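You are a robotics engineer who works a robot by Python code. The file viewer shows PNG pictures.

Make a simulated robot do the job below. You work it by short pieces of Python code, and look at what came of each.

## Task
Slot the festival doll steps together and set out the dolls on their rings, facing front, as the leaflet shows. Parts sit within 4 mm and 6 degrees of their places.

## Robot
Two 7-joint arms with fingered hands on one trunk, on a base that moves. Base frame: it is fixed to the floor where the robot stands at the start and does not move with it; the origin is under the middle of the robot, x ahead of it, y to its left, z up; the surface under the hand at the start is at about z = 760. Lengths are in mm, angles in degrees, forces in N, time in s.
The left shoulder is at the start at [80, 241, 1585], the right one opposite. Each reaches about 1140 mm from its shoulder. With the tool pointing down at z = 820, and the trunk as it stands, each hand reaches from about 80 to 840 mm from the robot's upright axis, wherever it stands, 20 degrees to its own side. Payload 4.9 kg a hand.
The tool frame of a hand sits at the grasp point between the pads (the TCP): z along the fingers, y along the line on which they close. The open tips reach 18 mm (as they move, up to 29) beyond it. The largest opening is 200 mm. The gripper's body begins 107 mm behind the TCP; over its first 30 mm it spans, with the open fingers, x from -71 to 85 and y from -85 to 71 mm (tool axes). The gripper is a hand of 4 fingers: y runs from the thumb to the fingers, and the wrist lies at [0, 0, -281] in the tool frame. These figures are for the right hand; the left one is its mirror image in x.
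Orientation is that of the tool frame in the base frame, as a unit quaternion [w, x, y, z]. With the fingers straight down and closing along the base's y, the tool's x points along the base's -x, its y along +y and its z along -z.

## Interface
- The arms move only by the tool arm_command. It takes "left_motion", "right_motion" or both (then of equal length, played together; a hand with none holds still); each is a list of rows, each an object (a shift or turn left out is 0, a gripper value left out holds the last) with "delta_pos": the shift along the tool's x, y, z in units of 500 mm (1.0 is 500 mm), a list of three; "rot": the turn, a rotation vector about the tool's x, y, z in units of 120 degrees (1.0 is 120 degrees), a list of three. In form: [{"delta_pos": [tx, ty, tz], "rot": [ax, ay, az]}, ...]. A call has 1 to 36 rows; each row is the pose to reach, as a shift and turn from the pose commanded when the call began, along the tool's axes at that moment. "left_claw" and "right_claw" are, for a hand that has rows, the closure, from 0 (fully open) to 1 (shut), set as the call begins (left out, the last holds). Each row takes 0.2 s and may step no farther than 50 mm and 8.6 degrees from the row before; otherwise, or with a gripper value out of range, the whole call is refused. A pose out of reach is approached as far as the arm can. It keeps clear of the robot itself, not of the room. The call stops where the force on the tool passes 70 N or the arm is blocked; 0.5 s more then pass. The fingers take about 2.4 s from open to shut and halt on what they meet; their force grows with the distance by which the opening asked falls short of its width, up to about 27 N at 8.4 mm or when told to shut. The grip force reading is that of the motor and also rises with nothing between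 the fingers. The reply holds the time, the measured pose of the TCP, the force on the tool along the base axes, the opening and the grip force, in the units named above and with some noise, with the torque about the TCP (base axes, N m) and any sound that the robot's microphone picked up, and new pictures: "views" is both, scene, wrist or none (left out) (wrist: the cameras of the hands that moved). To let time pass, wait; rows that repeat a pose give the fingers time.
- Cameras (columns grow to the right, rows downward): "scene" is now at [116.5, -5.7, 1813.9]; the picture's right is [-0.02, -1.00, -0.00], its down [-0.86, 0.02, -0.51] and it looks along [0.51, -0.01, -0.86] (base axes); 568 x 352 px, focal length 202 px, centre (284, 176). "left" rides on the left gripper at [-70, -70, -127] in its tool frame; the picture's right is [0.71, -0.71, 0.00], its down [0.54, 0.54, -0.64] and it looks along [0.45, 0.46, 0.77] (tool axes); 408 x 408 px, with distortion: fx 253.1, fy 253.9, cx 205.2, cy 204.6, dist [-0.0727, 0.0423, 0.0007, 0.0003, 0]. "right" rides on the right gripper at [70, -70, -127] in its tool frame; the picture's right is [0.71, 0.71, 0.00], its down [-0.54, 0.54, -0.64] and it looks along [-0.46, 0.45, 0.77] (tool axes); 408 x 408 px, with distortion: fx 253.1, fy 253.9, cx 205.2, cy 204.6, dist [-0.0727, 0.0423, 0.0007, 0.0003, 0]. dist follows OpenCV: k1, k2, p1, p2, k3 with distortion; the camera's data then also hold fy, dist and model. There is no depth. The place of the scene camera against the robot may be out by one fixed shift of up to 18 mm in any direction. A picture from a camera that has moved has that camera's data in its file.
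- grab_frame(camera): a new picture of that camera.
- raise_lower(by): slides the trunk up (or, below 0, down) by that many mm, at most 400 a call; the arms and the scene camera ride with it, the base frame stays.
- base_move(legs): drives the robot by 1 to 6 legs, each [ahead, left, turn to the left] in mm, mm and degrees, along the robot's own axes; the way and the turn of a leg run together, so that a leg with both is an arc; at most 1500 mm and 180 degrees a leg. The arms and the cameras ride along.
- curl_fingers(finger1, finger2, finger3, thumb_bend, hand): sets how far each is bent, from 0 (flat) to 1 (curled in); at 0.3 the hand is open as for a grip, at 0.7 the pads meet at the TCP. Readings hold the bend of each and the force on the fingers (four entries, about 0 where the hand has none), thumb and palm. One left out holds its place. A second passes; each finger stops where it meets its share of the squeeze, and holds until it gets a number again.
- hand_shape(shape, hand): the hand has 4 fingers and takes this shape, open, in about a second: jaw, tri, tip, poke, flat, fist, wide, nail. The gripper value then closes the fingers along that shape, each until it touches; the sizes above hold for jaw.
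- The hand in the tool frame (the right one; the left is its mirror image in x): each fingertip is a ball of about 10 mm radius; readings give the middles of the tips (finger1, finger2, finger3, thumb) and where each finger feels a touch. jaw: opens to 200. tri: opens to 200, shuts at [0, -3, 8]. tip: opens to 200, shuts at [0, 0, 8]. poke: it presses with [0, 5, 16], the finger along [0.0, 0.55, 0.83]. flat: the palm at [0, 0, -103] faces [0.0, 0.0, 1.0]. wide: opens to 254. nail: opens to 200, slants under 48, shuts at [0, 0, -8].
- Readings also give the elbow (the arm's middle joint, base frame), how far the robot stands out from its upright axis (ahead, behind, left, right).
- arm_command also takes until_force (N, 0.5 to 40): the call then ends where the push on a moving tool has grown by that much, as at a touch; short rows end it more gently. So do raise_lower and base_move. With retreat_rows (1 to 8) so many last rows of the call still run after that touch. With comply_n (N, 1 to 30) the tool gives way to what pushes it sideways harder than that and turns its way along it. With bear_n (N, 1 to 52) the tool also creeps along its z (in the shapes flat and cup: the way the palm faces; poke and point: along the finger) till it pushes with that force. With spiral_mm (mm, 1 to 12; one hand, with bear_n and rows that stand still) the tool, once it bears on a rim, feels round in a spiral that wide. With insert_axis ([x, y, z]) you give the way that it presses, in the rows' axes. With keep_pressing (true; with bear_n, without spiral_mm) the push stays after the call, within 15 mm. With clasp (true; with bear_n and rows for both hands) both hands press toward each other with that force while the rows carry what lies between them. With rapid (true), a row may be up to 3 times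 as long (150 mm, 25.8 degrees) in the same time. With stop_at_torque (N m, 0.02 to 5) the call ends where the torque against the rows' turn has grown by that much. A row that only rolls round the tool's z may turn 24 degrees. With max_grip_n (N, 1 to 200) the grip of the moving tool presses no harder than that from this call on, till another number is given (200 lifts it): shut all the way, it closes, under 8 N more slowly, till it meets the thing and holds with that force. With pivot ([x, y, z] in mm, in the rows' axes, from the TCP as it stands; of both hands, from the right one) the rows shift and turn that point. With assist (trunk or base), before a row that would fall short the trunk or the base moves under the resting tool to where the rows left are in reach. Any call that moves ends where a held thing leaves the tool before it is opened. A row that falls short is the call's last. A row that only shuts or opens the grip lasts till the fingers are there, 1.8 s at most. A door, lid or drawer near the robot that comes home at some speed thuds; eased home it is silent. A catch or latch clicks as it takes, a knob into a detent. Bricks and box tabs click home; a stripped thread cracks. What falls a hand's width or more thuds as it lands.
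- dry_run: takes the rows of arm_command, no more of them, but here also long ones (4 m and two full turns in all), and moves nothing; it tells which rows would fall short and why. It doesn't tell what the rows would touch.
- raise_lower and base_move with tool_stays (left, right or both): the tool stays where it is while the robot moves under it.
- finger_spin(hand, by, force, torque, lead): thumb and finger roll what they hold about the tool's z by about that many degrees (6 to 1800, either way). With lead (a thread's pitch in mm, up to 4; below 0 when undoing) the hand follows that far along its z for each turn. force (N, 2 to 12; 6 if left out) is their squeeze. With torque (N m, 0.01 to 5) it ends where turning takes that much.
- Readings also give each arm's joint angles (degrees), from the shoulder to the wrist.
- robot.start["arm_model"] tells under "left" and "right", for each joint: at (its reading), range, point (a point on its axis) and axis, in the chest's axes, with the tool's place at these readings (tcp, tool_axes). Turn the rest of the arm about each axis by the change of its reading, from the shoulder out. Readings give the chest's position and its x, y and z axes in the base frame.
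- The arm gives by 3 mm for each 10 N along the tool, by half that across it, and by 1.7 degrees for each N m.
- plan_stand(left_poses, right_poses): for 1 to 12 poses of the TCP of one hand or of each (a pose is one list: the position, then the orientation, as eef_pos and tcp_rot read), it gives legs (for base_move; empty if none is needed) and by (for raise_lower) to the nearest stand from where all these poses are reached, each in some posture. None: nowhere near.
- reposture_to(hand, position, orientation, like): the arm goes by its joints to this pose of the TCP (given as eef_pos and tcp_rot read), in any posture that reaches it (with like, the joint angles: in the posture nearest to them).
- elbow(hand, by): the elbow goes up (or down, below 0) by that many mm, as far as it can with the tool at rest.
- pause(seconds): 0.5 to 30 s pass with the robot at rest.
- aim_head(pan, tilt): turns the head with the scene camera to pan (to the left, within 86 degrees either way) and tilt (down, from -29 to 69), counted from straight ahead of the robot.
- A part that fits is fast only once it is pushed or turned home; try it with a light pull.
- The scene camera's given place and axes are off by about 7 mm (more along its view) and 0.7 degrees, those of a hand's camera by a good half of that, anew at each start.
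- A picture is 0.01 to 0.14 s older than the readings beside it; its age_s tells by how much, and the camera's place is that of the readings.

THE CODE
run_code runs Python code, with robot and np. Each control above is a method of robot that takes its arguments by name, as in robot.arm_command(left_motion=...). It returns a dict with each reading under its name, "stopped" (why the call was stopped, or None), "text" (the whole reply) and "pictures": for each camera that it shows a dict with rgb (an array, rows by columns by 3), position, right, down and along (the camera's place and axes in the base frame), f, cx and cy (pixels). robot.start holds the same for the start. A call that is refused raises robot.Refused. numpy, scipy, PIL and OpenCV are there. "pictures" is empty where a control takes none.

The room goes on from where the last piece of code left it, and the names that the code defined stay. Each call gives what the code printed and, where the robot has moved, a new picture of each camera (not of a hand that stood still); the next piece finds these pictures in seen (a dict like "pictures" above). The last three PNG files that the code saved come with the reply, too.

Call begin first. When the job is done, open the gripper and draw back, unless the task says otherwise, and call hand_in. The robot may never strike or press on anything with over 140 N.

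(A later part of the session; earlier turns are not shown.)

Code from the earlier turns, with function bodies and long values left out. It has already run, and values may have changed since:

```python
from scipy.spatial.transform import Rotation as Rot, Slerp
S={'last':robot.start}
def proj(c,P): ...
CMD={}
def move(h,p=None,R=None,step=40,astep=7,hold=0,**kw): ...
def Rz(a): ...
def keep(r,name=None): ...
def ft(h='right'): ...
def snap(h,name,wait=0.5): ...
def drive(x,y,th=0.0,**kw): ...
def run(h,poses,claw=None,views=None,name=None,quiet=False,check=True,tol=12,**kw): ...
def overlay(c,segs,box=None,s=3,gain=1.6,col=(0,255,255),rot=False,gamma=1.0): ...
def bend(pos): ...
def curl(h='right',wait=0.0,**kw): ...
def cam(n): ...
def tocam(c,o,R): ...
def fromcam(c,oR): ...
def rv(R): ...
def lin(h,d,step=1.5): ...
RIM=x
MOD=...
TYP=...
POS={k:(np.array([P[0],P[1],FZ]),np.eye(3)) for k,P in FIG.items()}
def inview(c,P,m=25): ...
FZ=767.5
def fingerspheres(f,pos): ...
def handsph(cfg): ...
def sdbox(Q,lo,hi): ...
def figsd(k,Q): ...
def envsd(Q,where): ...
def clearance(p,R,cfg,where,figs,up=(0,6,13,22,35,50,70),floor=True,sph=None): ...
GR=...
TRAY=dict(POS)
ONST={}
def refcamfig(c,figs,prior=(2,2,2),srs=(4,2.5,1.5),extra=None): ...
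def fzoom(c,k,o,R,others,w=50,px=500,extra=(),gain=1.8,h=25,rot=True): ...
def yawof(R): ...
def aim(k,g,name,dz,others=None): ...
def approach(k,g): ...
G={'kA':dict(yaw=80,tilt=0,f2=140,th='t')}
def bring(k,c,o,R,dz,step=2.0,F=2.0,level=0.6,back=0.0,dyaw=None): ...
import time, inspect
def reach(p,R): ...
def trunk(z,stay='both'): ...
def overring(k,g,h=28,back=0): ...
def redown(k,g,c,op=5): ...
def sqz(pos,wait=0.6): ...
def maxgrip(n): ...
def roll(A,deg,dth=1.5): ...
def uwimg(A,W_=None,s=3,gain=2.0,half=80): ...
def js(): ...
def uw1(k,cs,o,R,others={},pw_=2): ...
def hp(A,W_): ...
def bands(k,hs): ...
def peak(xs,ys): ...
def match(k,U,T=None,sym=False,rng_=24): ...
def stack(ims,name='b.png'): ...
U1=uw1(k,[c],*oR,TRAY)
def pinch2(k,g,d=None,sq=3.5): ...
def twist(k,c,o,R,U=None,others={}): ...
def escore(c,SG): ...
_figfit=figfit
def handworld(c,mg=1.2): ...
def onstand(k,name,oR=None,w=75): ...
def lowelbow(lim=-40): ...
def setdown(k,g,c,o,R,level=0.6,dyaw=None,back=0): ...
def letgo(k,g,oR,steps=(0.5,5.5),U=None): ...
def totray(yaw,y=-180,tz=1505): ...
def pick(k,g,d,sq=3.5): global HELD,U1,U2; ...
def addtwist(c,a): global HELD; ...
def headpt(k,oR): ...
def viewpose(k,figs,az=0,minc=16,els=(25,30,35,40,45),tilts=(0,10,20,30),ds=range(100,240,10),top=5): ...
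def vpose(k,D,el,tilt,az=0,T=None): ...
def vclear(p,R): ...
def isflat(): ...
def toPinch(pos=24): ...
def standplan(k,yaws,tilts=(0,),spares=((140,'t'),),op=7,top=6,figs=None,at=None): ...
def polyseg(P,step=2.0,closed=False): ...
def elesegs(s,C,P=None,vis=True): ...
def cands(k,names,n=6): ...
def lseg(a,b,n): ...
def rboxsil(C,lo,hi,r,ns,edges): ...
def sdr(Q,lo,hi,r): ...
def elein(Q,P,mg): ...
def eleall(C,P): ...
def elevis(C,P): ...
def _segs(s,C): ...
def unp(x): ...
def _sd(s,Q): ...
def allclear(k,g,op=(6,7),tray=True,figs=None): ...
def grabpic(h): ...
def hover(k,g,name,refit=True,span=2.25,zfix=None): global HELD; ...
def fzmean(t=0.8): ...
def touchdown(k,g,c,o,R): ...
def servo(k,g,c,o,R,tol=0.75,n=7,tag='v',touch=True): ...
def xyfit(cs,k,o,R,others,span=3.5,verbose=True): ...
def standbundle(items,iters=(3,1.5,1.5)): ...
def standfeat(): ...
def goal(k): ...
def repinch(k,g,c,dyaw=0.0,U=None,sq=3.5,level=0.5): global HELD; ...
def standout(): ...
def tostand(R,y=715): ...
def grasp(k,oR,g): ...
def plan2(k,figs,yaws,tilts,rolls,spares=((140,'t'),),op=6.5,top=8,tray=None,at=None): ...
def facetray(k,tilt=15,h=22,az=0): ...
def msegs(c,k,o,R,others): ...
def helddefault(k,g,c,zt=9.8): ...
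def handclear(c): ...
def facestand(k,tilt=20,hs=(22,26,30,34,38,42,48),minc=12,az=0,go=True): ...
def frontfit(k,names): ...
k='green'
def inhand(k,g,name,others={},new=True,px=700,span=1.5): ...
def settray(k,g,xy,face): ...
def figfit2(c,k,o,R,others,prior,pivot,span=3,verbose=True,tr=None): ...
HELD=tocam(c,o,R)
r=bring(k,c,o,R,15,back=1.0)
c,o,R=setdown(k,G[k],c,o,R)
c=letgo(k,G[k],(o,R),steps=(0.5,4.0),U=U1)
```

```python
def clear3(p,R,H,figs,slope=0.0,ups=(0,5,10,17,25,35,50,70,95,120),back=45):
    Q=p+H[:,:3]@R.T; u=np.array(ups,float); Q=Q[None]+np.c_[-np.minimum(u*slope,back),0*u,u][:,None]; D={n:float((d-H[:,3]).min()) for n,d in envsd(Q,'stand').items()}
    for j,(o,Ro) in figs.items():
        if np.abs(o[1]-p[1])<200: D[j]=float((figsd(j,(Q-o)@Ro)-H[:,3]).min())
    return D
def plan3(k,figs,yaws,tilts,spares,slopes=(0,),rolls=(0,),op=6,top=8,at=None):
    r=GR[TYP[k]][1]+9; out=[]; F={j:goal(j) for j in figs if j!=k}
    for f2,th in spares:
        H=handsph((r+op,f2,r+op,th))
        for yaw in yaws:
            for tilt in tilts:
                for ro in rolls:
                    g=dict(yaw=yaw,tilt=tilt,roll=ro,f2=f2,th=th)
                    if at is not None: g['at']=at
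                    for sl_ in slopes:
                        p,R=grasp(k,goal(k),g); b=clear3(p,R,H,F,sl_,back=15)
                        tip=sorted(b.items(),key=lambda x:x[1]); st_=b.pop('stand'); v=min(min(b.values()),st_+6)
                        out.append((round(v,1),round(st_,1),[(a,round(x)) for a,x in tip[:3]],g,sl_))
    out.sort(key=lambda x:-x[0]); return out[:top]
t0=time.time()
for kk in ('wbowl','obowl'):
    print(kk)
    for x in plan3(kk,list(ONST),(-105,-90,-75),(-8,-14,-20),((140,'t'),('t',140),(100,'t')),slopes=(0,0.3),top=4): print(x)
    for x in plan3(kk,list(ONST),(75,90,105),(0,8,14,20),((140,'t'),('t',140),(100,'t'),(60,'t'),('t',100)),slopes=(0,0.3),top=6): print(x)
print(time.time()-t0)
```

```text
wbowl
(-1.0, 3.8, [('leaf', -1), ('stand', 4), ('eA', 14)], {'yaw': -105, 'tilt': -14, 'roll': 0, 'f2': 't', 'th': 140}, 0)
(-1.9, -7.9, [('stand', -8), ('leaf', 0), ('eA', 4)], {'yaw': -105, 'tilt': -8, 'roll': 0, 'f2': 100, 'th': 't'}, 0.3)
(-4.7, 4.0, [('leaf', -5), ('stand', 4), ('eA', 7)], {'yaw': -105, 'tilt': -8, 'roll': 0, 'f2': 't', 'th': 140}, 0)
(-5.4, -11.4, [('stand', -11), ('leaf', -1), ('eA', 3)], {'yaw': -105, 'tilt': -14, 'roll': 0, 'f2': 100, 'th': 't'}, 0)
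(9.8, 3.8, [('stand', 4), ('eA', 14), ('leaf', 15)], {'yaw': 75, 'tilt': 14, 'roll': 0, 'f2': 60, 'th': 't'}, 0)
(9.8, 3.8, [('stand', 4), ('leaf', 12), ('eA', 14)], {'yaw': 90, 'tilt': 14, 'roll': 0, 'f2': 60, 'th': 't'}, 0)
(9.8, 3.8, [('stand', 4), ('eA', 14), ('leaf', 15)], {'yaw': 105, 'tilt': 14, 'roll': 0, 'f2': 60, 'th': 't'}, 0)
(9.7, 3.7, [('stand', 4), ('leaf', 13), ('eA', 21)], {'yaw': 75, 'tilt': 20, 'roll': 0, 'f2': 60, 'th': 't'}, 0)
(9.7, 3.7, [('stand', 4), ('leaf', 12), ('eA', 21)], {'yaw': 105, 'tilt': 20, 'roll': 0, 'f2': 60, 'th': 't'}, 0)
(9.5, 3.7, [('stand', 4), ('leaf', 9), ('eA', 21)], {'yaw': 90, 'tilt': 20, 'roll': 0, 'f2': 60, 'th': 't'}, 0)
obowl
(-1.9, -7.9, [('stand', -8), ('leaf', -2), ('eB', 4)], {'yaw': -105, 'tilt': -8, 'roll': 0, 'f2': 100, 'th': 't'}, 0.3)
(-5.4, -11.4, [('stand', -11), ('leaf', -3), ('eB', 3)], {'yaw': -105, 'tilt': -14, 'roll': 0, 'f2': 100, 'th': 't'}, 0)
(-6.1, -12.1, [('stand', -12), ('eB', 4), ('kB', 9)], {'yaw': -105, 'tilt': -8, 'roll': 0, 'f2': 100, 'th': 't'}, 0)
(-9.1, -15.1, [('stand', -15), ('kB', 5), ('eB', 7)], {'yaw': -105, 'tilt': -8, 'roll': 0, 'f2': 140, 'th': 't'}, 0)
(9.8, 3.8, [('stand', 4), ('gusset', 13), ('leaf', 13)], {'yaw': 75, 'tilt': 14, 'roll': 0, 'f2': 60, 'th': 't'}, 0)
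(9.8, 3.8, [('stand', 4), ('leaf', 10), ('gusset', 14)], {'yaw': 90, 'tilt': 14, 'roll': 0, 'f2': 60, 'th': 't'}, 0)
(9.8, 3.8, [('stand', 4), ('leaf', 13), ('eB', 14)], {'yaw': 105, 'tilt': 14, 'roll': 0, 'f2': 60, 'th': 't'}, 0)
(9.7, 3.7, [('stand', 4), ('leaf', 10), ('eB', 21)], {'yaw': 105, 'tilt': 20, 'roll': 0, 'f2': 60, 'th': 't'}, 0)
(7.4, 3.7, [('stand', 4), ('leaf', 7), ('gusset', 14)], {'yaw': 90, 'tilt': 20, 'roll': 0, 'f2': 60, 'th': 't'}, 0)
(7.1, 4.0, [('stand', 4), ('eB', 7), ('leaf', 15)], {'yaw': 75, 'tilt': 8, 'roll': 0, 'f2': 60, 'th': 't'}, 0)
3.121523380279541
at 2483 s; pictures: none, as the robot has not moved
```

```python
UPS=tuple(range(0,60,6))+tuple(range(60,240,12))
GR['bowl']=((0,0,17.0),14.4)
for kk in ('wbowl','obowl'):
    r_=GR['bowl'][1]+9
    for yaw in (75,90,105):
        for tilt in (10,13):
            for f2 in (48,58):
                gg=dict(yaw=yaw,tilt=tilt,f2=f2,th='t'); b=clear3(*grasp(kk,goal(kk),gg),handsph((r_+6,f2,r_+6,'t')),ONST,0,ups=UPS); print(kk,yaw,tilt,f2,{a:round(x) for a,x in b.items() if x<25})
_env=envsd
def envsd(Q,where):
    D=_env(Q,where)
    if where=='tray':
        L=(Q-[RIM[0],RIM[1],0])@Rz(RIM[2]); D['floor']=np.minimum(sdbox(L,[-100,-136,700],[100,136,FZ]),Q[...,2]-760); D['wall']=1012-Q[...,0]
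        D['brass']=sdbox(Q,[560,-600,700],[660,-480,790])
    return D
print(RIM)
for kk in ('wbowl','obowl'):
    out=[]
    for yaw in range(-230,100,10):
        gg=dict(yaw=yaw,tilt=11,f2=140,th='t'); a=clearance(*grasp(kk,(TRAY[kk][0],np.eye(3)),gg),(r_+6,140,r_+6,'t'),'tray',{j:v for j,v in TRAY.items() if j!=kk}); out.append((yaw,{n:round(x,1) for n,x in a.items() if x<15}))
    print(kk); [print('  ',x) for x in out if min(x[1].values())>2]
```

```text
wbowl 75 10 48 {'stand': 4, 'leaf': 21, 'eA': 10}
wbowl 75 10 58 {'stand': 4, 'leaf': 16, 'eA': 10}
wbowl 75 13 48 {'stand': 4, 'leaf': 18, 'eA': 13}
wbowl 75 13 58 {'stand': 4, 'leaf': 14, 'eA': 13}
wbowl 90 10 48 {'stand': 4, 'leaf': 18, 'eA': 9}
wbowl 90 10 58 {'stand': 4, 'leaf': 13, 'eA': 9}
wbowl 90 13 48 {'stand': 4, 'leaf': 15, 'eA': 13}
wbowl 90 13 58 {'stand': 4, 'leaf': 10, 'eA': 13}
wbowl 105 10 48 {'stand': 4, 'leaf': 20, 'purple': 23, 'eA': 10}
wbowl 105 10 58 {'stand': 4, 'leaf': 16, 'purple': 23, 'eA': 10}
wbowl 105 13 48 {'stand': 4, 'leaf': 18, 'eA': 13}
wbowl 105 13 58 {'stand': 4, 'leaf': 13, 'eA': 13}
obowl 75 10 48 {'stand': 4, 'leaf': 18, 'gusset': 22, 'eB': 8}
obowl 75 10 58 {'stand': 4, 'leaf': 14, 'gusset': 18, 'eB': 8}
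obowl 75 13 48 {'stand': 4, 'leaf': 16, 'gusset': 19, 'eB': 12}
obowl 75 13 58 {'stand': 4, 'leaf': 12, 'gusset': 15, 'eB': 12}
obowl 90 10 48 {'stand': 4, 'leaf': 16, 'gusset': 20, 'eB': 8}
obowl 90 10 58 {'stand': 4, 'leaf': 11, 'gusset': 16, 'eB': 8}
obowl 90 13 48 {'stand': 4, 'leaf': 13, 'gusset': 16, 'eB': 12}
obowl 90 13 58 {'stand': 4, 'leaf': 8, 'gusset': 14, 'eB': 12}
obowl 105 10 48 {'stand': 4, 'leaf': 18, 'eB': 8}
obowl 105 10 58 {'stand': 4, 'leaf': 14, 'eB': 8}
obowl 105 13 48 {'stand': 4, 'leaf': 16, 'eB': 12}
obowl 105 13 58 {'stand': 4, 'leaf': 11, 'eB': 12}
[ 804.1 -561.3   -1.3  100.   135.7    7.1  771.2]
wbowl
obowl
at 2483 s; pictures: none, as the robot has not moved
```

```python
for kk in ('wbowl','obowl'):
  for tilt in (6,8,10):
    out=[]
    for yaw in range(-230,100,10):
        gg=dict(yaw=yaw,tilt=tilt,f2=140,th='t'); p_,R_=grasp(kk,(TRAY[kk][0],np.eye(3)),gg); oth={j:v for j,v in TRAY.items() if j!=kk}
        a=clearance(p_,R_,(r_+6,140,r_+6,'t'),'tray',oth); f2c=min(clearance(p_,R_,None,'tray',oth,sph=fingerspheres(1,140)).values()); fl=a.pop('floor'); out.append((min(min(a.values()),f2c),yaw,round(f2c,1),round(fl,1),{n:round(x,1) for n,x in a.items() if x<15}))
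    out.sort(key=lambda x:-x[0]); print(kk,tilt); [print('  ',x[1:]) for x in out[:7]]
```

```text
wbowl 6
   (0, 7.8, 4.5, {'rim': 0.5, 'white': 7.8})
   (-180, 18.4, 4.5, {'rim': 0.5, 'white': 10.2})
   (-190, 18.4, 4.5, {'rim': 0.5})
   (-210, 18.4, 4.5, {'rim': 0.5})
   (-230, 18.4, 4.5, {'rim': 0.5})
   (-220, 18.4, 4.5, {'rim': 0.5})
   (-200, 18.4, 4.5, {'rim': 0.5})
wbowl 8
   (0, 5.9, 4.5, {'rim': 0.5, 'white': 7.5})
   (-180, 13.4, 4.5, {'rim': 0.5, 'white': 10.6})
   (-190, 13.4, 4.5, {'rim': 0.5})
   (-230, 13.4, 4.5, {'rim': 0.5})
   (-220, 13.4, 4.5, {'rim': 0.5})
   (-210, 13.4, 4.5, {'rim': 0.5})
   (-200, 13.4, 4.5, {'rim': 0.5})
wbowl 10
   (0, 0.9, 0.9, {'rim': 0.4, 'white': 7.2})
   (-180, 8.4, 4.4, {'rim': 0.4, 'white': 11.1})
   (-190, 8.4, 4.4, {'rim': 0.4})
   (-230, 8.4, 4.4, {'rim': 0.4})
   (-220, 8.4, 4.4, {'rim': 0.4})
   (-210, 8.4, 4.4, {'rim': 0.4})
   (-200, 8.4, 4.4, {'rim': 0.4})
obowl 6
   (-230, 10.9, 4.5, {'rim': 0.5, 'sill': 12.5, 'wall': 12.3})
   (-190, 10.9, 4.5, {'rim': 0.5, 'sill': 1.9})
   (-180, 10.9, 4.5, {'rim': 0.5, 'sill': 11.1})
   (-170, 6.9, 4.5, {'rim': 0.5})
   (-160, 12.6, 4.5, {'rim': 0.5})
   (-150, 18.4, 4.5, {'rim': 0.5})
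   (-140, 18.4, 4.5, {'rim': 0.5})
obowl 8
   (-230, 5.9, 4.5, {'rim': 0.5})
   (-220, 5.9, 4.5, {'rim': 0.5, 'sill': 4.0, 'wall': 13.9})
   (-190, 5.9, 4.5, {'rim': 0.5, 'sill': 2.8})
   (-180, 5.9, 4.5, {'rim': 0.5, 'sill': 11.1})
   (-170, 1.9, 4.5, {'rim': 0.5})
   (-160, 9.1, 4.5, {'rim': 0.5})
   (-150, 13.4, 4.5, {'rim': 0.5})
obowl 10
   (-230, 0.9, 0.9, {'rim': 0.4})
   (-220, 0.9, 0.9, {'rim': 0.4, 'sill': 9.5})
   (-190, 0.9, 0.9, {'rim': 0.4, 'sill': 3.8})
   (-180, 0.9, 0.9, {'rim': 0.4, 'sill': 11.1})
   (-160, 6.2, 4.4, {'rim': 0.4})
   (-150, 8.4, 4.4, {'rim': 0.4})
   (-140, 8.4, 4.4, {'rim': 0.4})
at 2483 s; pictures: none, as the robot has not moved
```

```python
_env2=envsd
def envsd(Q,where):
    D=_env2(Q,where)
    if where=='tray':
        L=(Q-[RIM[0],RIM[1],0])@Rz(RIM[2]); D['rim']=np.min([sdbox(L,[93,-136,700],[100,136,771.3]),sdbox(L,[-100,-136,700],[-93,136,771.3]),sdbox(L,[-100,129,700],[100,136,771.3]),sdbox(L,[-100,-136,700],[100,-129,771.3])],0)
    return D
GR['bowl']=((0,0,18.0),14.5); r_=23.5
for kk in ('wbowl','obowl'):
    print(kk,((TRAY[kk][0]-[RIM[0],RIM[1],0])@Rz(RIM[2])).round(1))
    for yaw in range(-230,100,10):
        gg=dict(yaw=yaw,tilt=10,f2=140,th='t'); p_,R_=grasp(kk,(TRAY[kk][0],np.eye(3)),gg); oth={j:v for j,v in TRAY.items() if j!=kk}
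        a=clearance(p_,R_,(r_+6,140,r_+6,'t'),'tray',oth); f2c=min(clearance(p_,R_,None,'tray',oth,sph=fingerspheres(1,140)).values())
        if f2c>5 and min(a.values())>0: print('  ',yaw,round(f2c,1),{n:round(x,1) for n,x in a.items() if x<25})
```

```text
wbowl [ -69.2 -103.6  767.5]
   -230 9.4 {'floor': 5.4, 'rim': 1.7, 'blue': 18.7}
   -220 9.4 {'floor': 5.4, 'rim': 1.6, 'blue': 24.3}
   -210 9.4 {'floor': 5.4, 'rim': 1.6}
   -200 9.4 {'floor': 5.4, 'rim': 1.6, 'white': 22.7}
   -190 9.4 {'floor': 5.4, 'rim': 1.6, 'white': 17.5}
   -180 9.4 {'floor': 5.4, 'rim': 1.6, 'white': 11.3}
   -170 9.4 {'floor': 5.4, 'rim': 1.6, 'white': 7.8}
   -160 9.4 {'floor': 5.4, 'rim': 1.6, 'white': 7.6}
   -150 9.4 {'floor': 5.4, 'rim': 1.6, 'white': 11.8}
   -140 9.4 {'floor': 5.4, 'rim': 1.7, 'blue': 21.5, 'white': 18.9}
   -130 9.4 {'floor': 5.4, 'rim': 1.6, 'blue': 15.1}
   -120 9.4 {'floor': 5.4, 'rim': 1.6, 'blue': 8.7}
   20 9.4 {'floor': 5.4, 'rim': 1.6, 'brass': 10.7, 'white': 12.0}
obowl [ 64.7  94.1 767.5]
   -160 6.8 {'floor': 5.4, 'rim': 1.6}
   -150 9.4 {'floor': 5.4, 'rim': 1.7}
   -140 9.4 {'floor': 5.4, 'rim': 2.3}
   -130 9.4 {'floor': 5.4, 'rim': 3.8, 'wall': 18.8}
   -50 9.4 {'floor': 5.4, 'rim': 3.3, 'wall': 18.8}
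   -40 9.4 {'floor': 5.4, 'rim': 2.0}
   -30 9.4 {'floor': 5.4, 'rim': 1.6}
   -20 9.4 {'floor': 5.4, 'rim': 1.6}
   -10 9.4 {'floor': 5.4, 'rim': 1.6}
   0 9.4 {'floor': 5.4, 'rim': 1.6}
   10 9.4 {'floor': 5.4, 'rim': 1.6}
   20 9.4 {'floor': 5.4, 'rim': 1.6}
   30 9.4 {'floor': 5.4, 'rim': 1.8}
   40 9.4 {'floor': 5.4, 'rim': 2.7}
   50 9.4 {'floor': 5.4, 'rim': 4.1}
   60 9.4 {'floor': 5.4, 'rim': 3.4}
at 2483 s; pictures: none, as the robot has not moved
```

```python
k='wbowl'; G[k]=dict(yaw=80,tilt=11.5,f2=140,th='t'); TRAY[k]=POS[k]=(TRAY[k][0],Rz(-205-80)); allclear(k,G[k])
def turn(p,R,step=35,astep=7.5):
    p0,R0=CMD['right']; y0,y1=yawof(R0),yawof(R); p=np.array(p,float); n=int(abs(y1-y0)//140)+1
    for i in range(1,n): move('right',p0+(p-p0)*i/n,Rz((y1-y0)*i/n)@R0,step=step,astep=astep,quiet=True)
    return move('right',p,R,step=step,astep=astep,quiet=True)
run('right',lin('right',[0,0,50],8),quiet=True)
p,R=grasp(k,TRAY[k],G[k]); totray(-130,y=-190,tz=1470); turn([p[0],p[1],960],R); t=reach(p-[0,0,6],R); print(t[:200]); js()
if 'every row is in reach' in t:
    d,c=approach(k,G[k]); js()
    if np.hypot(*d[:2])>2.5: run('right',lin('right',[d[0]*0.7,d[1]*0.7,0],1.0),quiet=True); d,c=aim(k,G[k],k+'_a',25)
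```

```text
wbowl {'yaw': 80, 'tilt': 11.5, 'f2': 140, 'th': 't'} tray {'floor': 5, 'rim': 2, 'white': 26, 'wbowl': 5} stand {'stand': 5, 'leaf': 20, 'eA': 12, 'wbowl': 6} yaws -205 79
base [30.4, -195.9, 0.1] None L [ 689.    81.5 1075.8] R [ 730.7 -390.8 1083.6]
trunk [35.0, -192.5, 1471.4] None L [ 689.2   81.5 1075.7] R [ 731.3 -391.4 1084.6] [434.4, -673.0, 1273.9]
joints [42.1, 62.6, -76.4, 98.2, 63.5, -105.5, 91.1] elbow [434.4, -673.0, 1273.9] chest 1471.4
every row is in reach
right fingertips at the last pose, as now bent (base frame): [[760.0, -675.0, 780.0], [673.0, -790.0, 770.0], [706.0, -650.0, 780.0], [714.0, -704.0, 829.0]]
joints [65.7, 50.7, -71.9, 83.4, 58.0, -93.0, 123.5] elbow [289.6, -741.2, 1196.4] chest 1471.6
fingers w=57.9 bend=[0.62, 0.0, 0.62, 0.99] tips=[[29.8, 0.8, 8.0], [0.0, 139.7, -10.3], [-30.2, 0.5, 7.9], [-0.1, 34.8, -49.3]] ff=[0.0, 0.1, 0.0, 0.0, 0.0, 0.1]
fingers w=57.4 bend=[0.62, 0.0, 0.62, 1.0] tips=[[29.8, 0.8, 8.0], [0.0, 139.7, -10.3], [-30.2, 0.5, 7.9], [-0.4, 35.4, -48.0]] ff=[0.0, 0.0, 0.1, 0.0, 0.0, 0.0]
cam shift [-0.9 -1.4  1.7] from 3 figures
wbowl fit [-1.12, 0.17, 0.02, -0.0, -0.0, 0.0] n [41] med 0.51
off [-0.7 -0.6 -1.2] turn [-0.11, 0.09, -0.28]
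joints [62.6, 44.7, -74.5, 69.0, 53.4, -80.1, 115.4] elbow [293.1, -705.8, 1160.2] chest 1471.2
at 2510 s; pictures: scene, right, left, a.png
```

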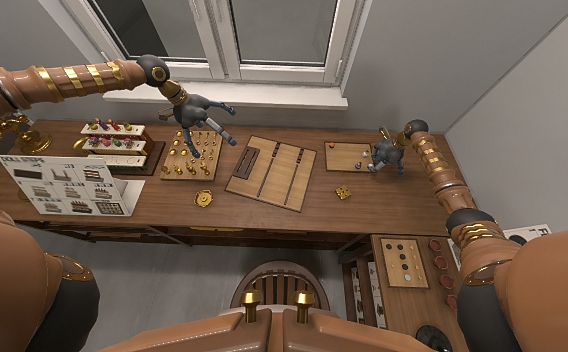

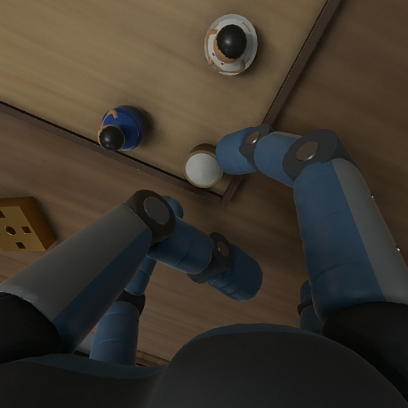

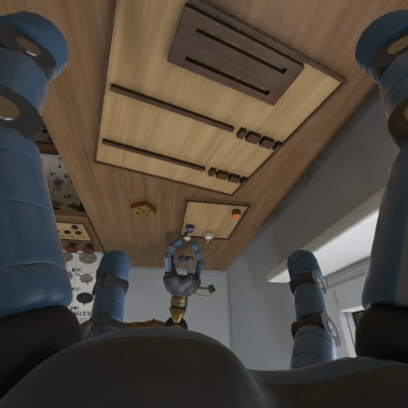

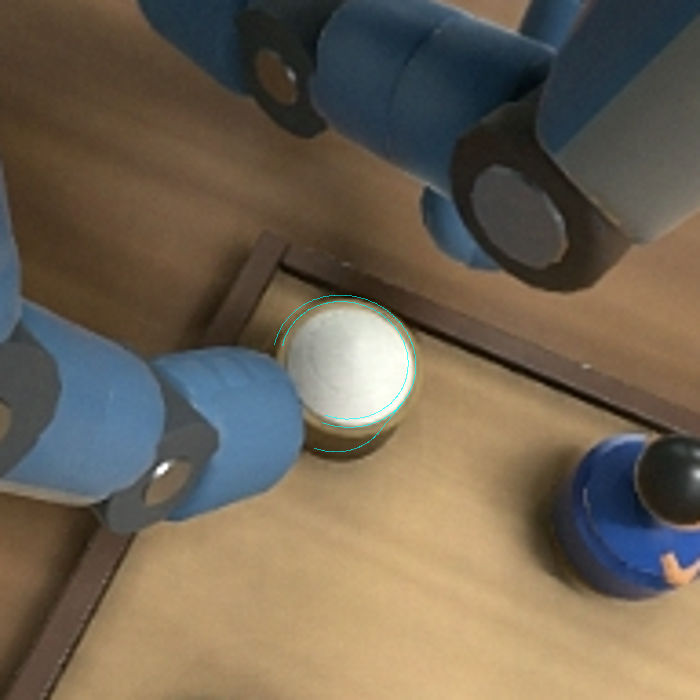

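```python
def aim(k,g,name,dz,others=None,new=True):
    c=cam(snap('right',name) if new else name); oth={j:v for j,v in TRAY.items() if j!=k and inview(c,v[0]+[0,0,20])}
    if len(oth)>=2: c=refcamfig(c,oth,prior=(1.5,1.5,0.5),srs=(3,2,1.5,1.25))
    o,R=xyfit([c],k,*TRAY[k],TRAY); pt,Rt=grasp(k,(o,R),g); d=pt+[0,0,dz]-c['tcp'][0]; print('off',d.round(1),'turn',rv(Rt@c['tcp'][1].T),'moved',(o-TRAY[k][0]).round(1)); S['aimed']=(o,R)
    fzoom(c,k,o,R,TRAY,w=45,px=700,h=15 if TYP[k]=='bowl' else 22).save('a.png'); return d,c
d,c=aim(k,G[k],k+'_a',25,new=False); print(MOD['bowl'].edges, cam(k+'_a')['tcp'][0], CMD['right'][0])
```

```text
cam shift [-0.8 -0.9  0.1] from 2 figures
wbowl fit [0.23, -0.2, 0.0, 0.0, -0.0, 0.0] n [55] med 0.3
off [1.1 1.1 0.4] turn [-0.11, 0.09, -0.28] moved [0.7 2.3 0. ]
[0, 2, 3] [ 732.3 -662.8  818.8] [ 731.8 -664.9  819.3]
at 2510 s; pictures: a.png
```

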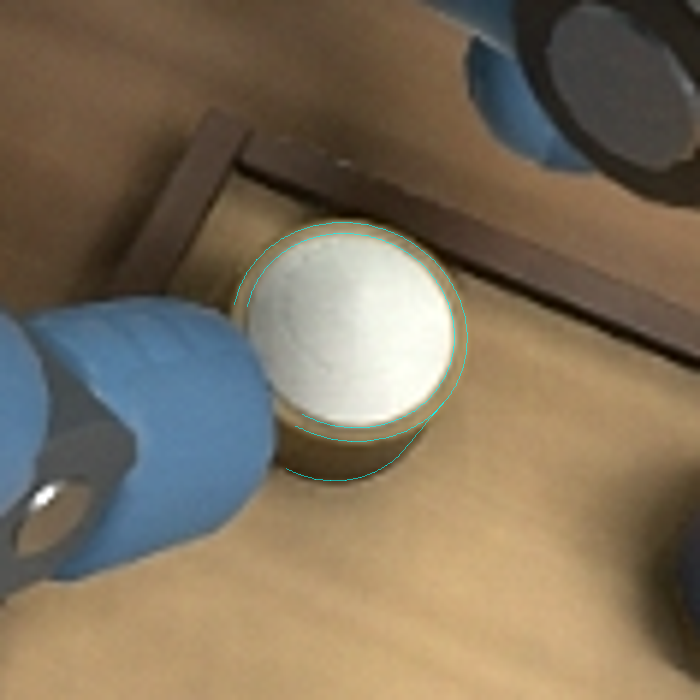

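```python
TRAY[k]=POS[k]=S['aimed']
run('right',lin('right',[d[0],d[1],0],1.0),quiet=True)
q=run('right',lin('right',[0,0,d[2]-20],2.0),until_force=2.0,quiet=True); d,c=aim(k,G[k],k+'_b',5)
f0=fzmean(1.0)
q=run('right',lin('right',[d[0]*0.8,d[1]*0.8,d[2]-5],0.5),until_force=1.5,quiet=True); print(q['stopped'],fzmean(1.0)-f0,S['last']['right_finger forces']); d,c=aim(k,G[k],k+'_b',0)
```

```text
cam shift [-0.1 -0.7  0. ] from 2 figures
wbowl fit [-0.07, 0.03, 0.0, 0.0, -0.0, -0.0] n [80] med 0.37
off [-0.8 -0.2  0.7] turn [-0.11, 0.09, -0.28] moved [-1.1  0.   0. ]
None -0.08 [0.1, 0.0, 0.0, 0.0, 0.0, 0.0]
cam shift [ 0.5 -1.8 -0.2] from 2 figures
wbowl fit [-0.24, -0.45, 0.0, 0.0, 0.0, -0.0] n [69] med 0.29
off [-0.5  0.5 -0.8] turn [-0.11, 0.09, -0.28] moved [-1.7 -1.9  0. ]
at 2518 s; pictures: scene, right, a.png
```

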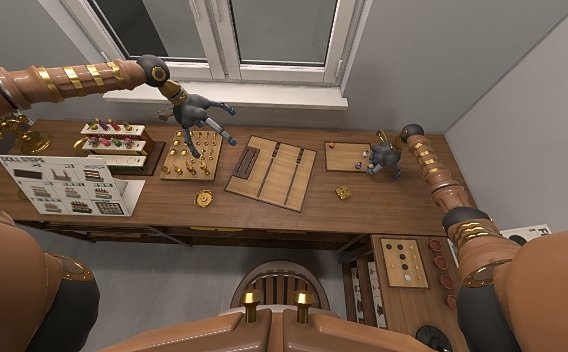

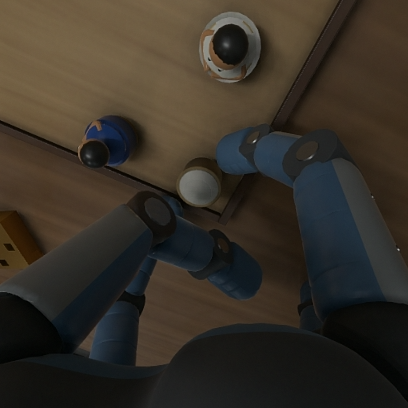

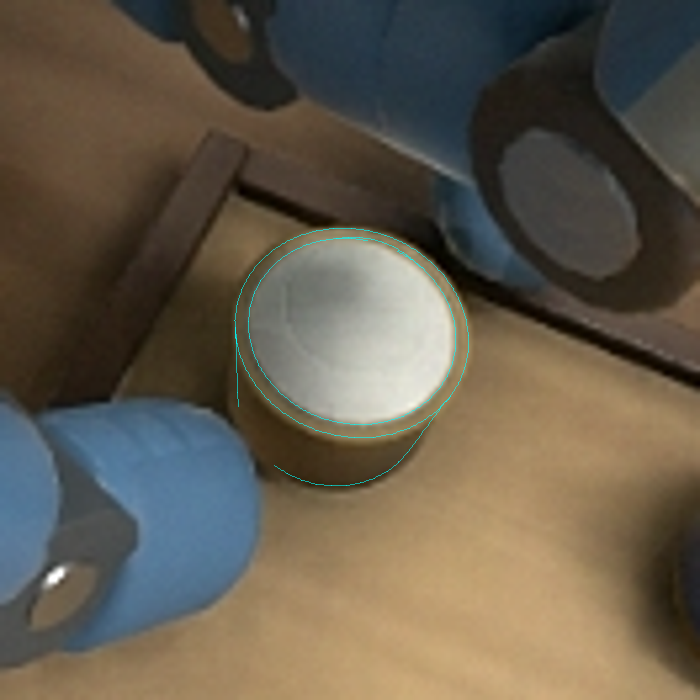

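```python
q=run('right',lin('right',[-0.4,0.4,-1.3],0.5),until_force=1.5,quiet=True); print(q['stopped'],fzmean(1.0)-f0,S['last']['right_finger forces']); d,c=aim(k,G[k],k+'_b',0)
maxgrip(5); f=pinch2(k,G[k],None,3.5); assert f>1.3; maxgrip(7)
run('right',lin('right',[0,0,12],1.0),quiet=True); keep(robot.pause(seconds=0.5))
def inhand(k,g,name,others={},new=True,px=700):
    c=cam(snap('right',name) if new else name); p,Rt=c['tcp']; pv=np.array(g.get('at',GR[TYP[k]][0]),float); o,R=helddefault(k,g,c,zt=9.3); pr=(1,1,0.1,1.5,1.5,3 if TYP[k]=='ele' else 0.01)
    o,R=figfit2(c,k,o,R,others,pr,pv,span=3 if TYP[k]=='bowl' else 1.5,tr=2.0)
    q=S['last']; print('grip point in tool',(Rt.T@(o+R@pv-p)).round(1),'axis',np.degrees(R[:2,2]).round(1),'base z',o[2].round(1),q['right_finger forces'],q.get('right_touch'),q.get('right_mean force'))
    fzoom(c,k,o,R,others,w=45,px=px,h=15 if TYP[k]=='bowl' else 22).save('a.png'); return tocam(c,o,R)
HELD=inhand(k,G[k],k+'_d',others=TRAY)
```

```text
None -0.08 [0.0, 0.0, 0.0, 0.1, 0.0, 0.0]
cam shift [-0.2 -0.6  0.1] from 2 figures
wbowl fit [-0.33, -0.48, 0.0, 0.0, 0.0, -0.0] n [62] med 0.23
off [ 0.2 -0.6  0.6] turn [-0.11, 0.09, -0.28] moved [-1.8 -0.5  0. ]
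pos 25.0 0.0 0.0 [0.22, -0.42, -0.18] [25.5, -0.5, 8.1] [-24.5, -0.1, 7.6] None
pos 20.0 1.0 1.1 [-0.19, 0.11, 1.01] [22.9, 0.5, 8.9] [-22.9, 1.0, 8.9] [[15.3, -0.1, 9.1], None, [-13.9, 0.4, 8.1], None]
pos 19.0 2.2 2.1 [0.34, 0.22, 0.74] [22.9, 0.5, 8.9] [-22.4, 0.0, 9.1] [[13.3, -0.9, 10.0], None, [-14.0, 1.2, 7.4], None]
  coarse [ 3.1  0.5  0.   0.8 -1.5]
wbowl fit [-0.37, 0.12, 0.01, 0.25, -0.27, 0.0] n [53] med 0.37
grip point in tool [-1.4  0.7  9.2] axis [-0.9 -1.9] base z 779.4 [1.9, 0.1, 2.0, 0.1, 0.1, 0.0] [[13.4, -1.0, 9.7], None, [-14.3, 1.7, 8.1], None] [-0.11, -0.18, -0.12]
at 2531 s; pictures: scene, right, a.png
```

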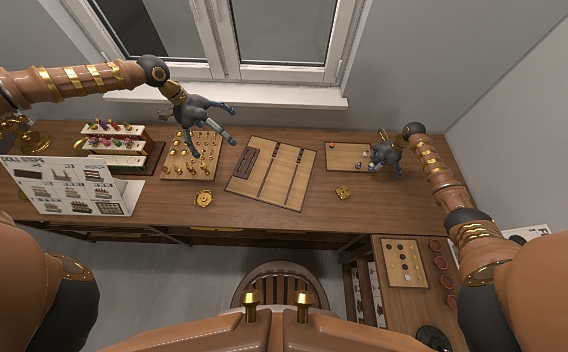

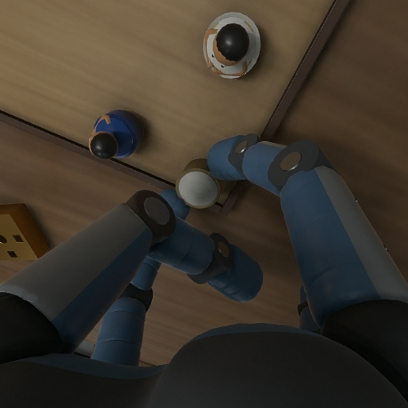

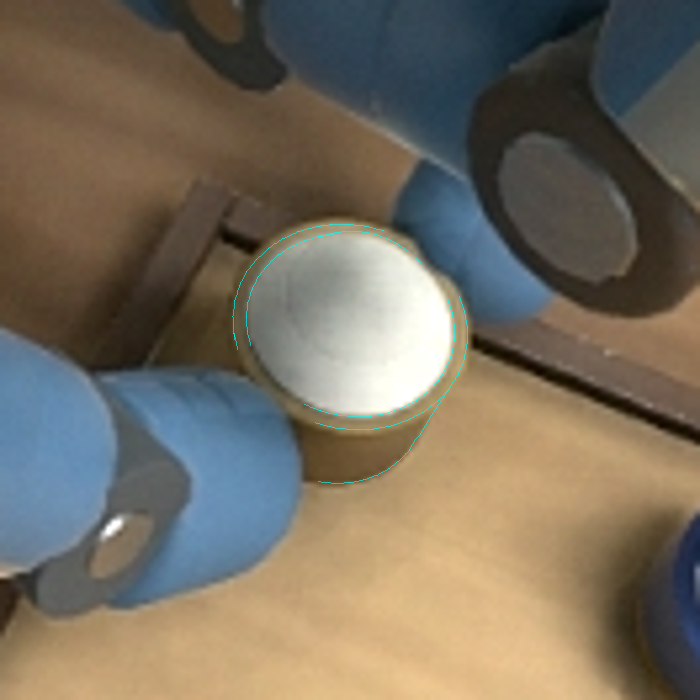

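```python
run('right',lin('right',[0,0,27],3),quiet=True); print(CMD['right'][0])
def setf2(pos):
    for i in range(4):
        curl(finger2=bend(pos) if pos<139 else 0.0,wait=1.0)
        if abs(S['last']['right_fingertips'][1][1]-pos)<4: break
setf2(50); HELD=inhand(k,G[k],k+'_d2',others=TRAY)
```

```text
[ 731.9 -663.6  833.2]
fingers w=55.9 bend=[0.65, 0.21, 0.64, 0.99] tips=[[22.9, 0.5, 8.9], [0.9, 122.7, 0.3], [-23.2, 0.0, 9.4], [-0.2, 34.2, -49.6]] ff=[2.0, 0.0, 2.0, 0.1, 0.1, 0.0]
fingers w=56.0 bend=[0.65, 0.3, 0.64, 1.0] tips=[[22.9, 0.5, 8.9], [0.7, 109.8, 7.2], [-23.2, 0.0, 9.4], [-0.4, 34.1, -47.9]] ff=[2.1, 0.0, 2.0, 0.1, 0.1, 0.1]
fingers w=56.0 bend=[0.65, 0.36, 0.64, 1.0] tips=[[22.9, 0.5, 8.9], [0.3, 94.3, 11.8], [-23.2, 0.0, 9.4], [-0.1, 33.6, -48.5]] ff=[1.9, 0.0, 2.2, 0.1, 0.0, 0.0]
fingers w=56.5 bend=[0.65, 0.41, 0.64, 1.0] tips=[[22.9, 0.5, 8.9], [-0.5, 80.2, 14.7], [-23.2, 0.0, 9.4], [-0.3, 35.1, -48.4]] ff=[2.1, 0.1, 2.1, 0.1, 0.1, 0.1]
  coarse [ 3.   0.5 -0.5  1.5 -0.8]
wbowl fit [-0.31, -0.1, 0.01, 0.13, -0.32, 0.0] n [61] med 0.29
grip point in tool [-1.5  0.4  9.3] axis [-1.8 -1.1] base z 805.6 [2.0, 0.0, 2.0, 0.0, 0.0, 0.0] [[14.1, -1.9, 9.3], None, [-14.0, 0.7, 7.7], None] [-0.21, -0.25, -0.34]
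at 2543 s; pictures: scene, right, a.png
```

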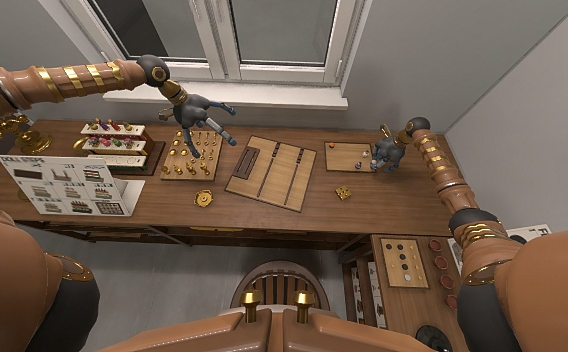

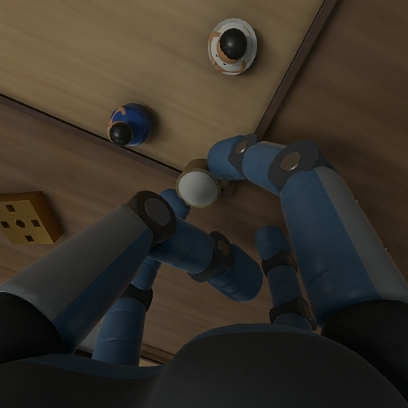

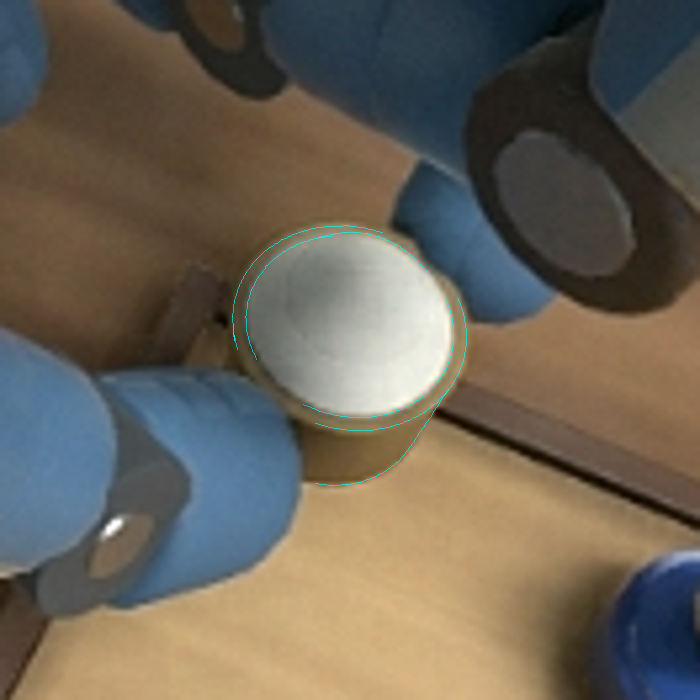

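```python
setf2(50); G[k]['f2']=50; keep(robot.pause(seconds=1.0)); print(ft('right'))
assert abs(S['last']['right_fingertips'][1][1]-50)<5 and S['last']['right_finger forces'][0]>1.3
def tostand(R,y=715):
    run('right',lin('right',[0,0,60],6),quiet=True); p=CMD['right'][0]; b=S['last']['robot x, y, heading']
    move('right',[p[0],p[1],960],step=20,quiet=True); move('right',[770,b[1]-250,1020],step=20,quiet=True); trunk(1505)
    turn([760,b[1]-170,1090],R,step=25,astep=5); lowelbow(); drive(45,y); print(ft('right')); js()
del TRAY[k]; p,R=grasp(k,goal(k),G[k]); tostand(R,y=730)
move('right',[p[0]+15,p[1],1090],R,step=15,astep=5,quiet=True); js(); print(reach(p,R)[:300]); c,o,R=hover(k,G[k],k+'_e',refit=False)
```

```text
fingers w=54.1 bend=[0.65, 0.46, 0.64, 1.0] tips=[[22.9, 0.5, 8.9], [-0.7, 68.2, 13.9], [-23.2, 0.0, 9.4], [-0.4, 34.8, -46.2]] ff=[1.9, 0.1, 2.0, 0.0, 0.0, 0.0]
fingers w=54.6 bend=[0.65, 0.49, 0.64, 0.99] tips=[[22.9, 0.5, 8.9], [0.1, 59.5, 12.7], [-23.2, 0.0, 9.4], [-0.5, 34.3, -46.8]] ff=[2.0, 0.1, 2.0, 0.1, 0.0, 0.0]
fingers w=56.3 bend=[0.65, 0.5, 0.64, 1.0] tips=[[22.9, 0.5, 8.9], [0.4, 56.6, 12.3], [-23.2, 0.0, 9.4], [0.3, 33.5, -50.1]] ff=[2.0, 0.0, 2.1, 0.0, 0.1, 0.0]
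fingers w=56.3 bend=[0.65, 0.52, 0.64, 1.0] tips=[[22.9, 0.5, 8.9], [0.1, 53.3, 10.6], [-23.2, 0.0, 9.4], [0.5, 33.9, -49.3]] ff=[2.0, 0.0, 1.9, 0.1, 0.0, 0.0]
fingers w=56.4 bend=[0.65, 0.52, 0.64, 0.99] tips=[[22.9, 0.5, 8.9], [0.1, 53.3, 10.6], [-23.2, 0.0, 9.4], [-0.2, 35.2, -49.0]] ff=[2.0, 0.0, 2.0, 0.0, 0.0, 0.0]
trunk [35.7, -192.3, 1502.8] None L [ 688.7   81.1 1075.3] R [ 771.9 -443.3 1019.4] [371.6, -668.6, 1225.9]
base [45.3, 726.0, -0.7] None L [ 713.   992.5 1075. ] R [ 778.3  541.5 1089.4]
fingers w=56.3 bend=[0.65, 0.52, 0.64, 0.99] tips=[[22.7, -0.5, 9.2], [0.1, 53.3, 10.6], [-23.2, 0.0, 9.4], [-0.4, 34.8, -49.0]] ff=[2.0, 0.0, 2.0, 0.0, 0.0, 0.1]
joints [41.3, 82.5, -100.8, 101.0, 69.2, -77.7, -105.5] elbow [480.1, 215.7, 1441.8] chest 1506.1
joints [22.2, 79.6, -98.7, 101.1, 66.2, -83.6, -88.4] elbow [545.8, 350.6, 1421.1] chest 1509.1
every row is in reach
right fingertips at the last pose, as now bent (base frame): [[702.0, 717.0, 851.0], [655.0, 748.0, 840.0], [711.0, 761.0, 851.0], [661.0, 747.0, 901.0]]
base off [ 14.9   2.  228.8] turn [-1.25, -1.75, 0.22] [2.0, 2.0] [-0.04, -0.04, -0.22] [22.7, -0.5, 9.2] [-23.2, 0.0, 9.4]
at 2585 s; pictures: scene, right, left, a.png
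```

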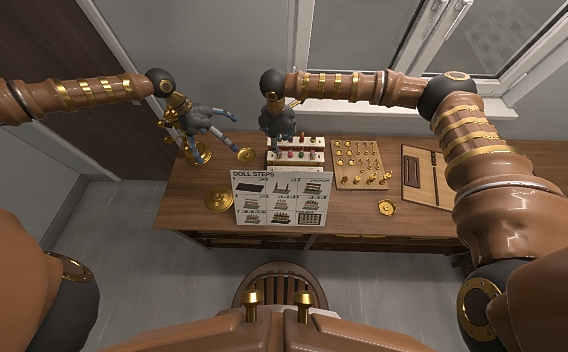

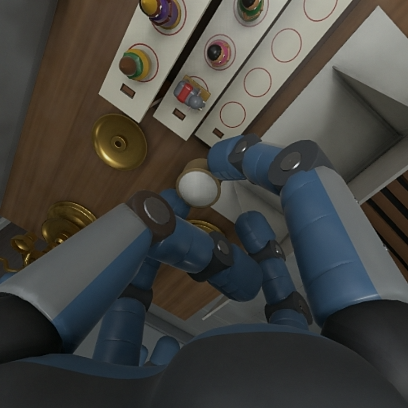

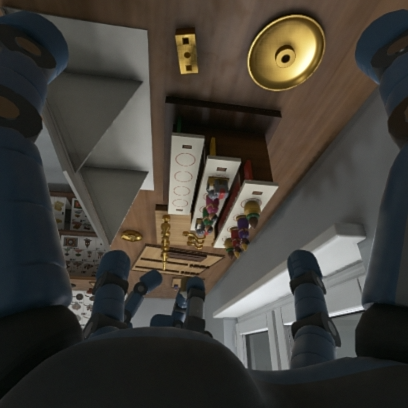

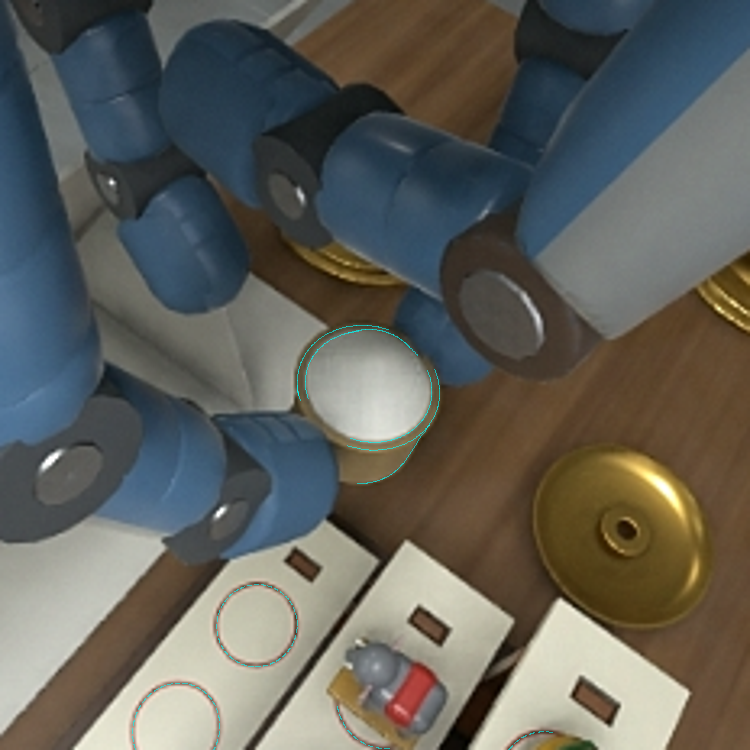

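```python
def pathclear(k,g,pts,op=0):
    p,R=grasp(k,goal(k),g); r=GR[TYP[k]][1]+9; H=handsph((r+op,g['f2']+3 if g['f2']!='t' else 't',r+op,g['th'])); D={}
    for a,b in zip(pts[:-1],pts[1:]):
        for s in np.linspace(0,1,12):
            for n,v in clearance(p+np.array(a)*(1-s)+np.array(b)*s,R,None,'stand',ONST,up=(0,),sph=H).items(): D[n]=min(D.get(n,99),v)
    print({a:round(b) for a,b in D.items() if b<30}); return D
D=pathclear(k,G[k],[(15,0,230),(15,0,95),(0,0,60),(0,0,10)]); assert min(D.values())>9
p,R=grasp(k,goal(k),G[k]); move('right',p+[15,0,95],R,step=10,until_force=3,quiet=True); move('right',p+[0,0,60],R,step=6,until_force=2.5,quiet=True)
c,o,R=hover(k,G[k],k+'_e',span=3.0); handclear(c)
def sidelook(Q,n=75,s=5):
    cl=cam(snap('left','tmpl')); u,v=proj(cl,np.array(Q,float))[0]; u,v=int(u),int(v); overlay(cl,[],box=(u-n,v-n,u+n,v+n),s=s,gain=1.6,rot=True).save('b.png')
sidelook(p+[-20,0,80],n=110,s=4)
```

```text
{'stand': 14, 'leaf': 27, 'eA': 16}
base off [-1.2  1.4 59.1] turn [0.23, -2.19, 0.18] [2.0, 2.0] [-0.07, 0.11, -0.33] [22.7, -0.5, 9.2] [-23.2, 0.0, 9.4]
{}
at 2594 s; pictures: scene, right, a.png, b.png
```

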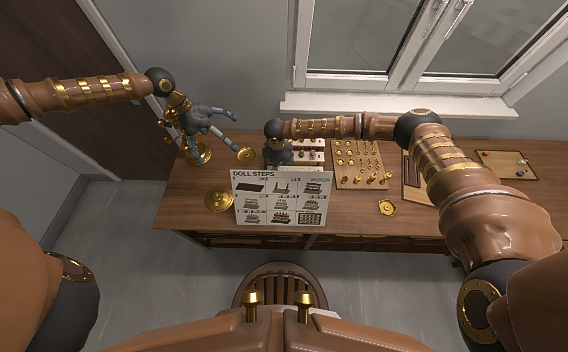

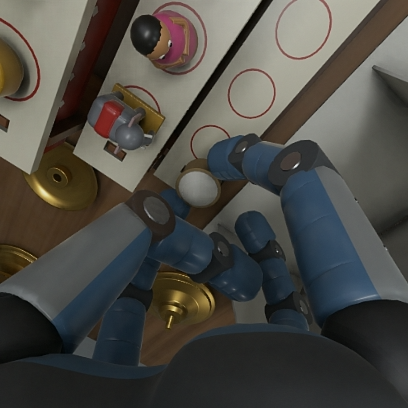

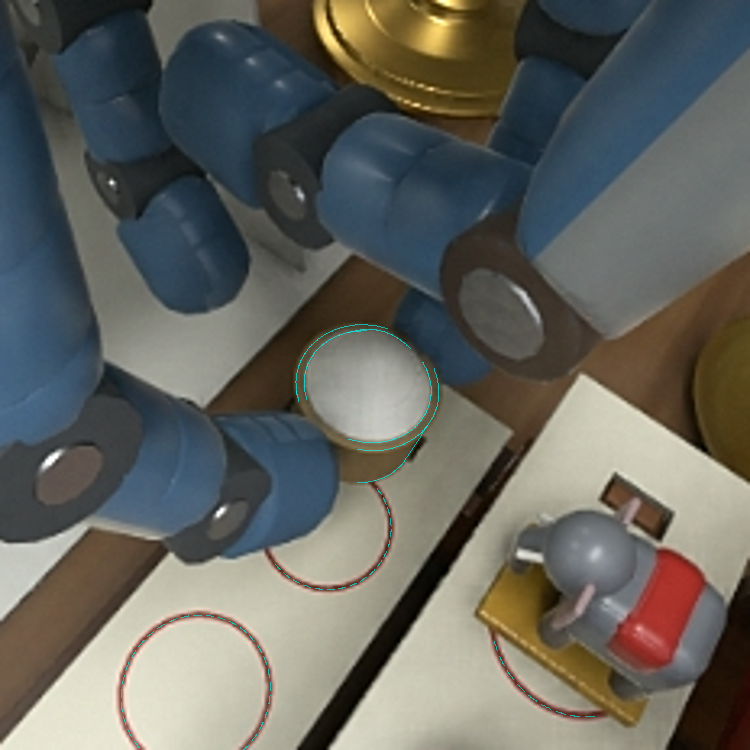

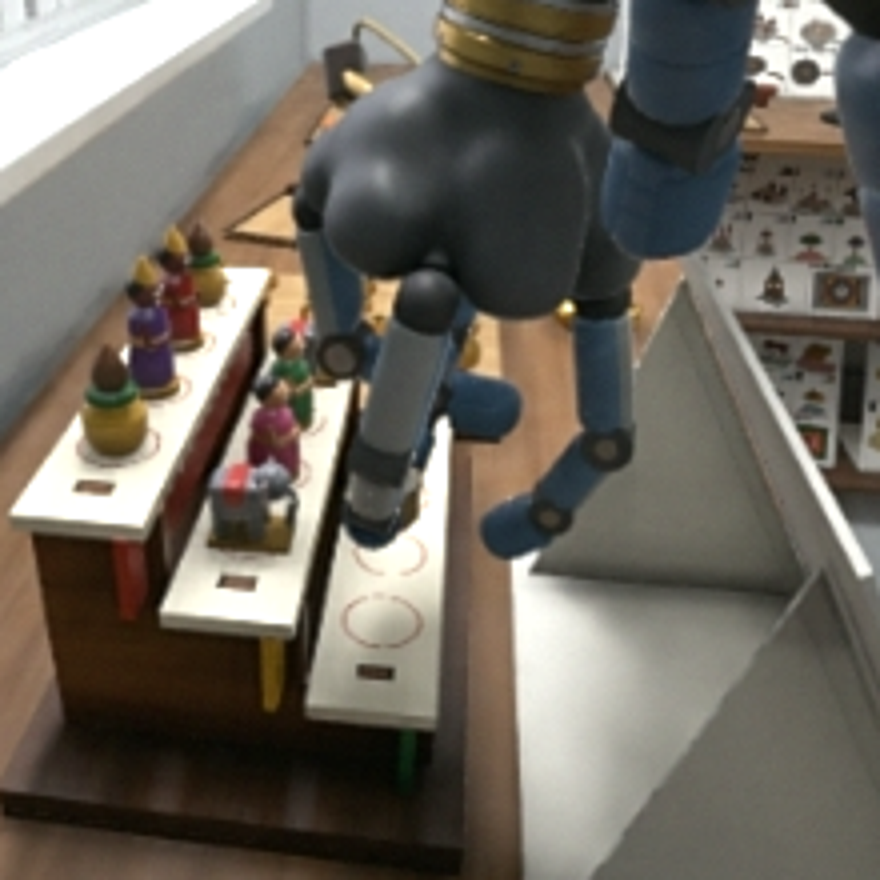

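```python
r=bring(k,c,o,R,15,back=1.5,level=0,dyaw=0); assert not r['stopped']; c,o,R=hover(k,G[k],k+'_f'); handclear(c); sidelook(goal('eA')[0]+[-25,0,25],n=60,s=7)
```

```text
base off [-0.9 -0.4 14.5] turn [-1.42, -2.07, 0.21] [2.0, 2.1] [-0.05, 0.19, -0.3] [22.7, -0.5, 9.2] [-23.2, 0.0, 9.4]
{'eA': 19.4, 'stand': 15.3}
at 2600 s; pictures: scene, right, a.png, b.png
```

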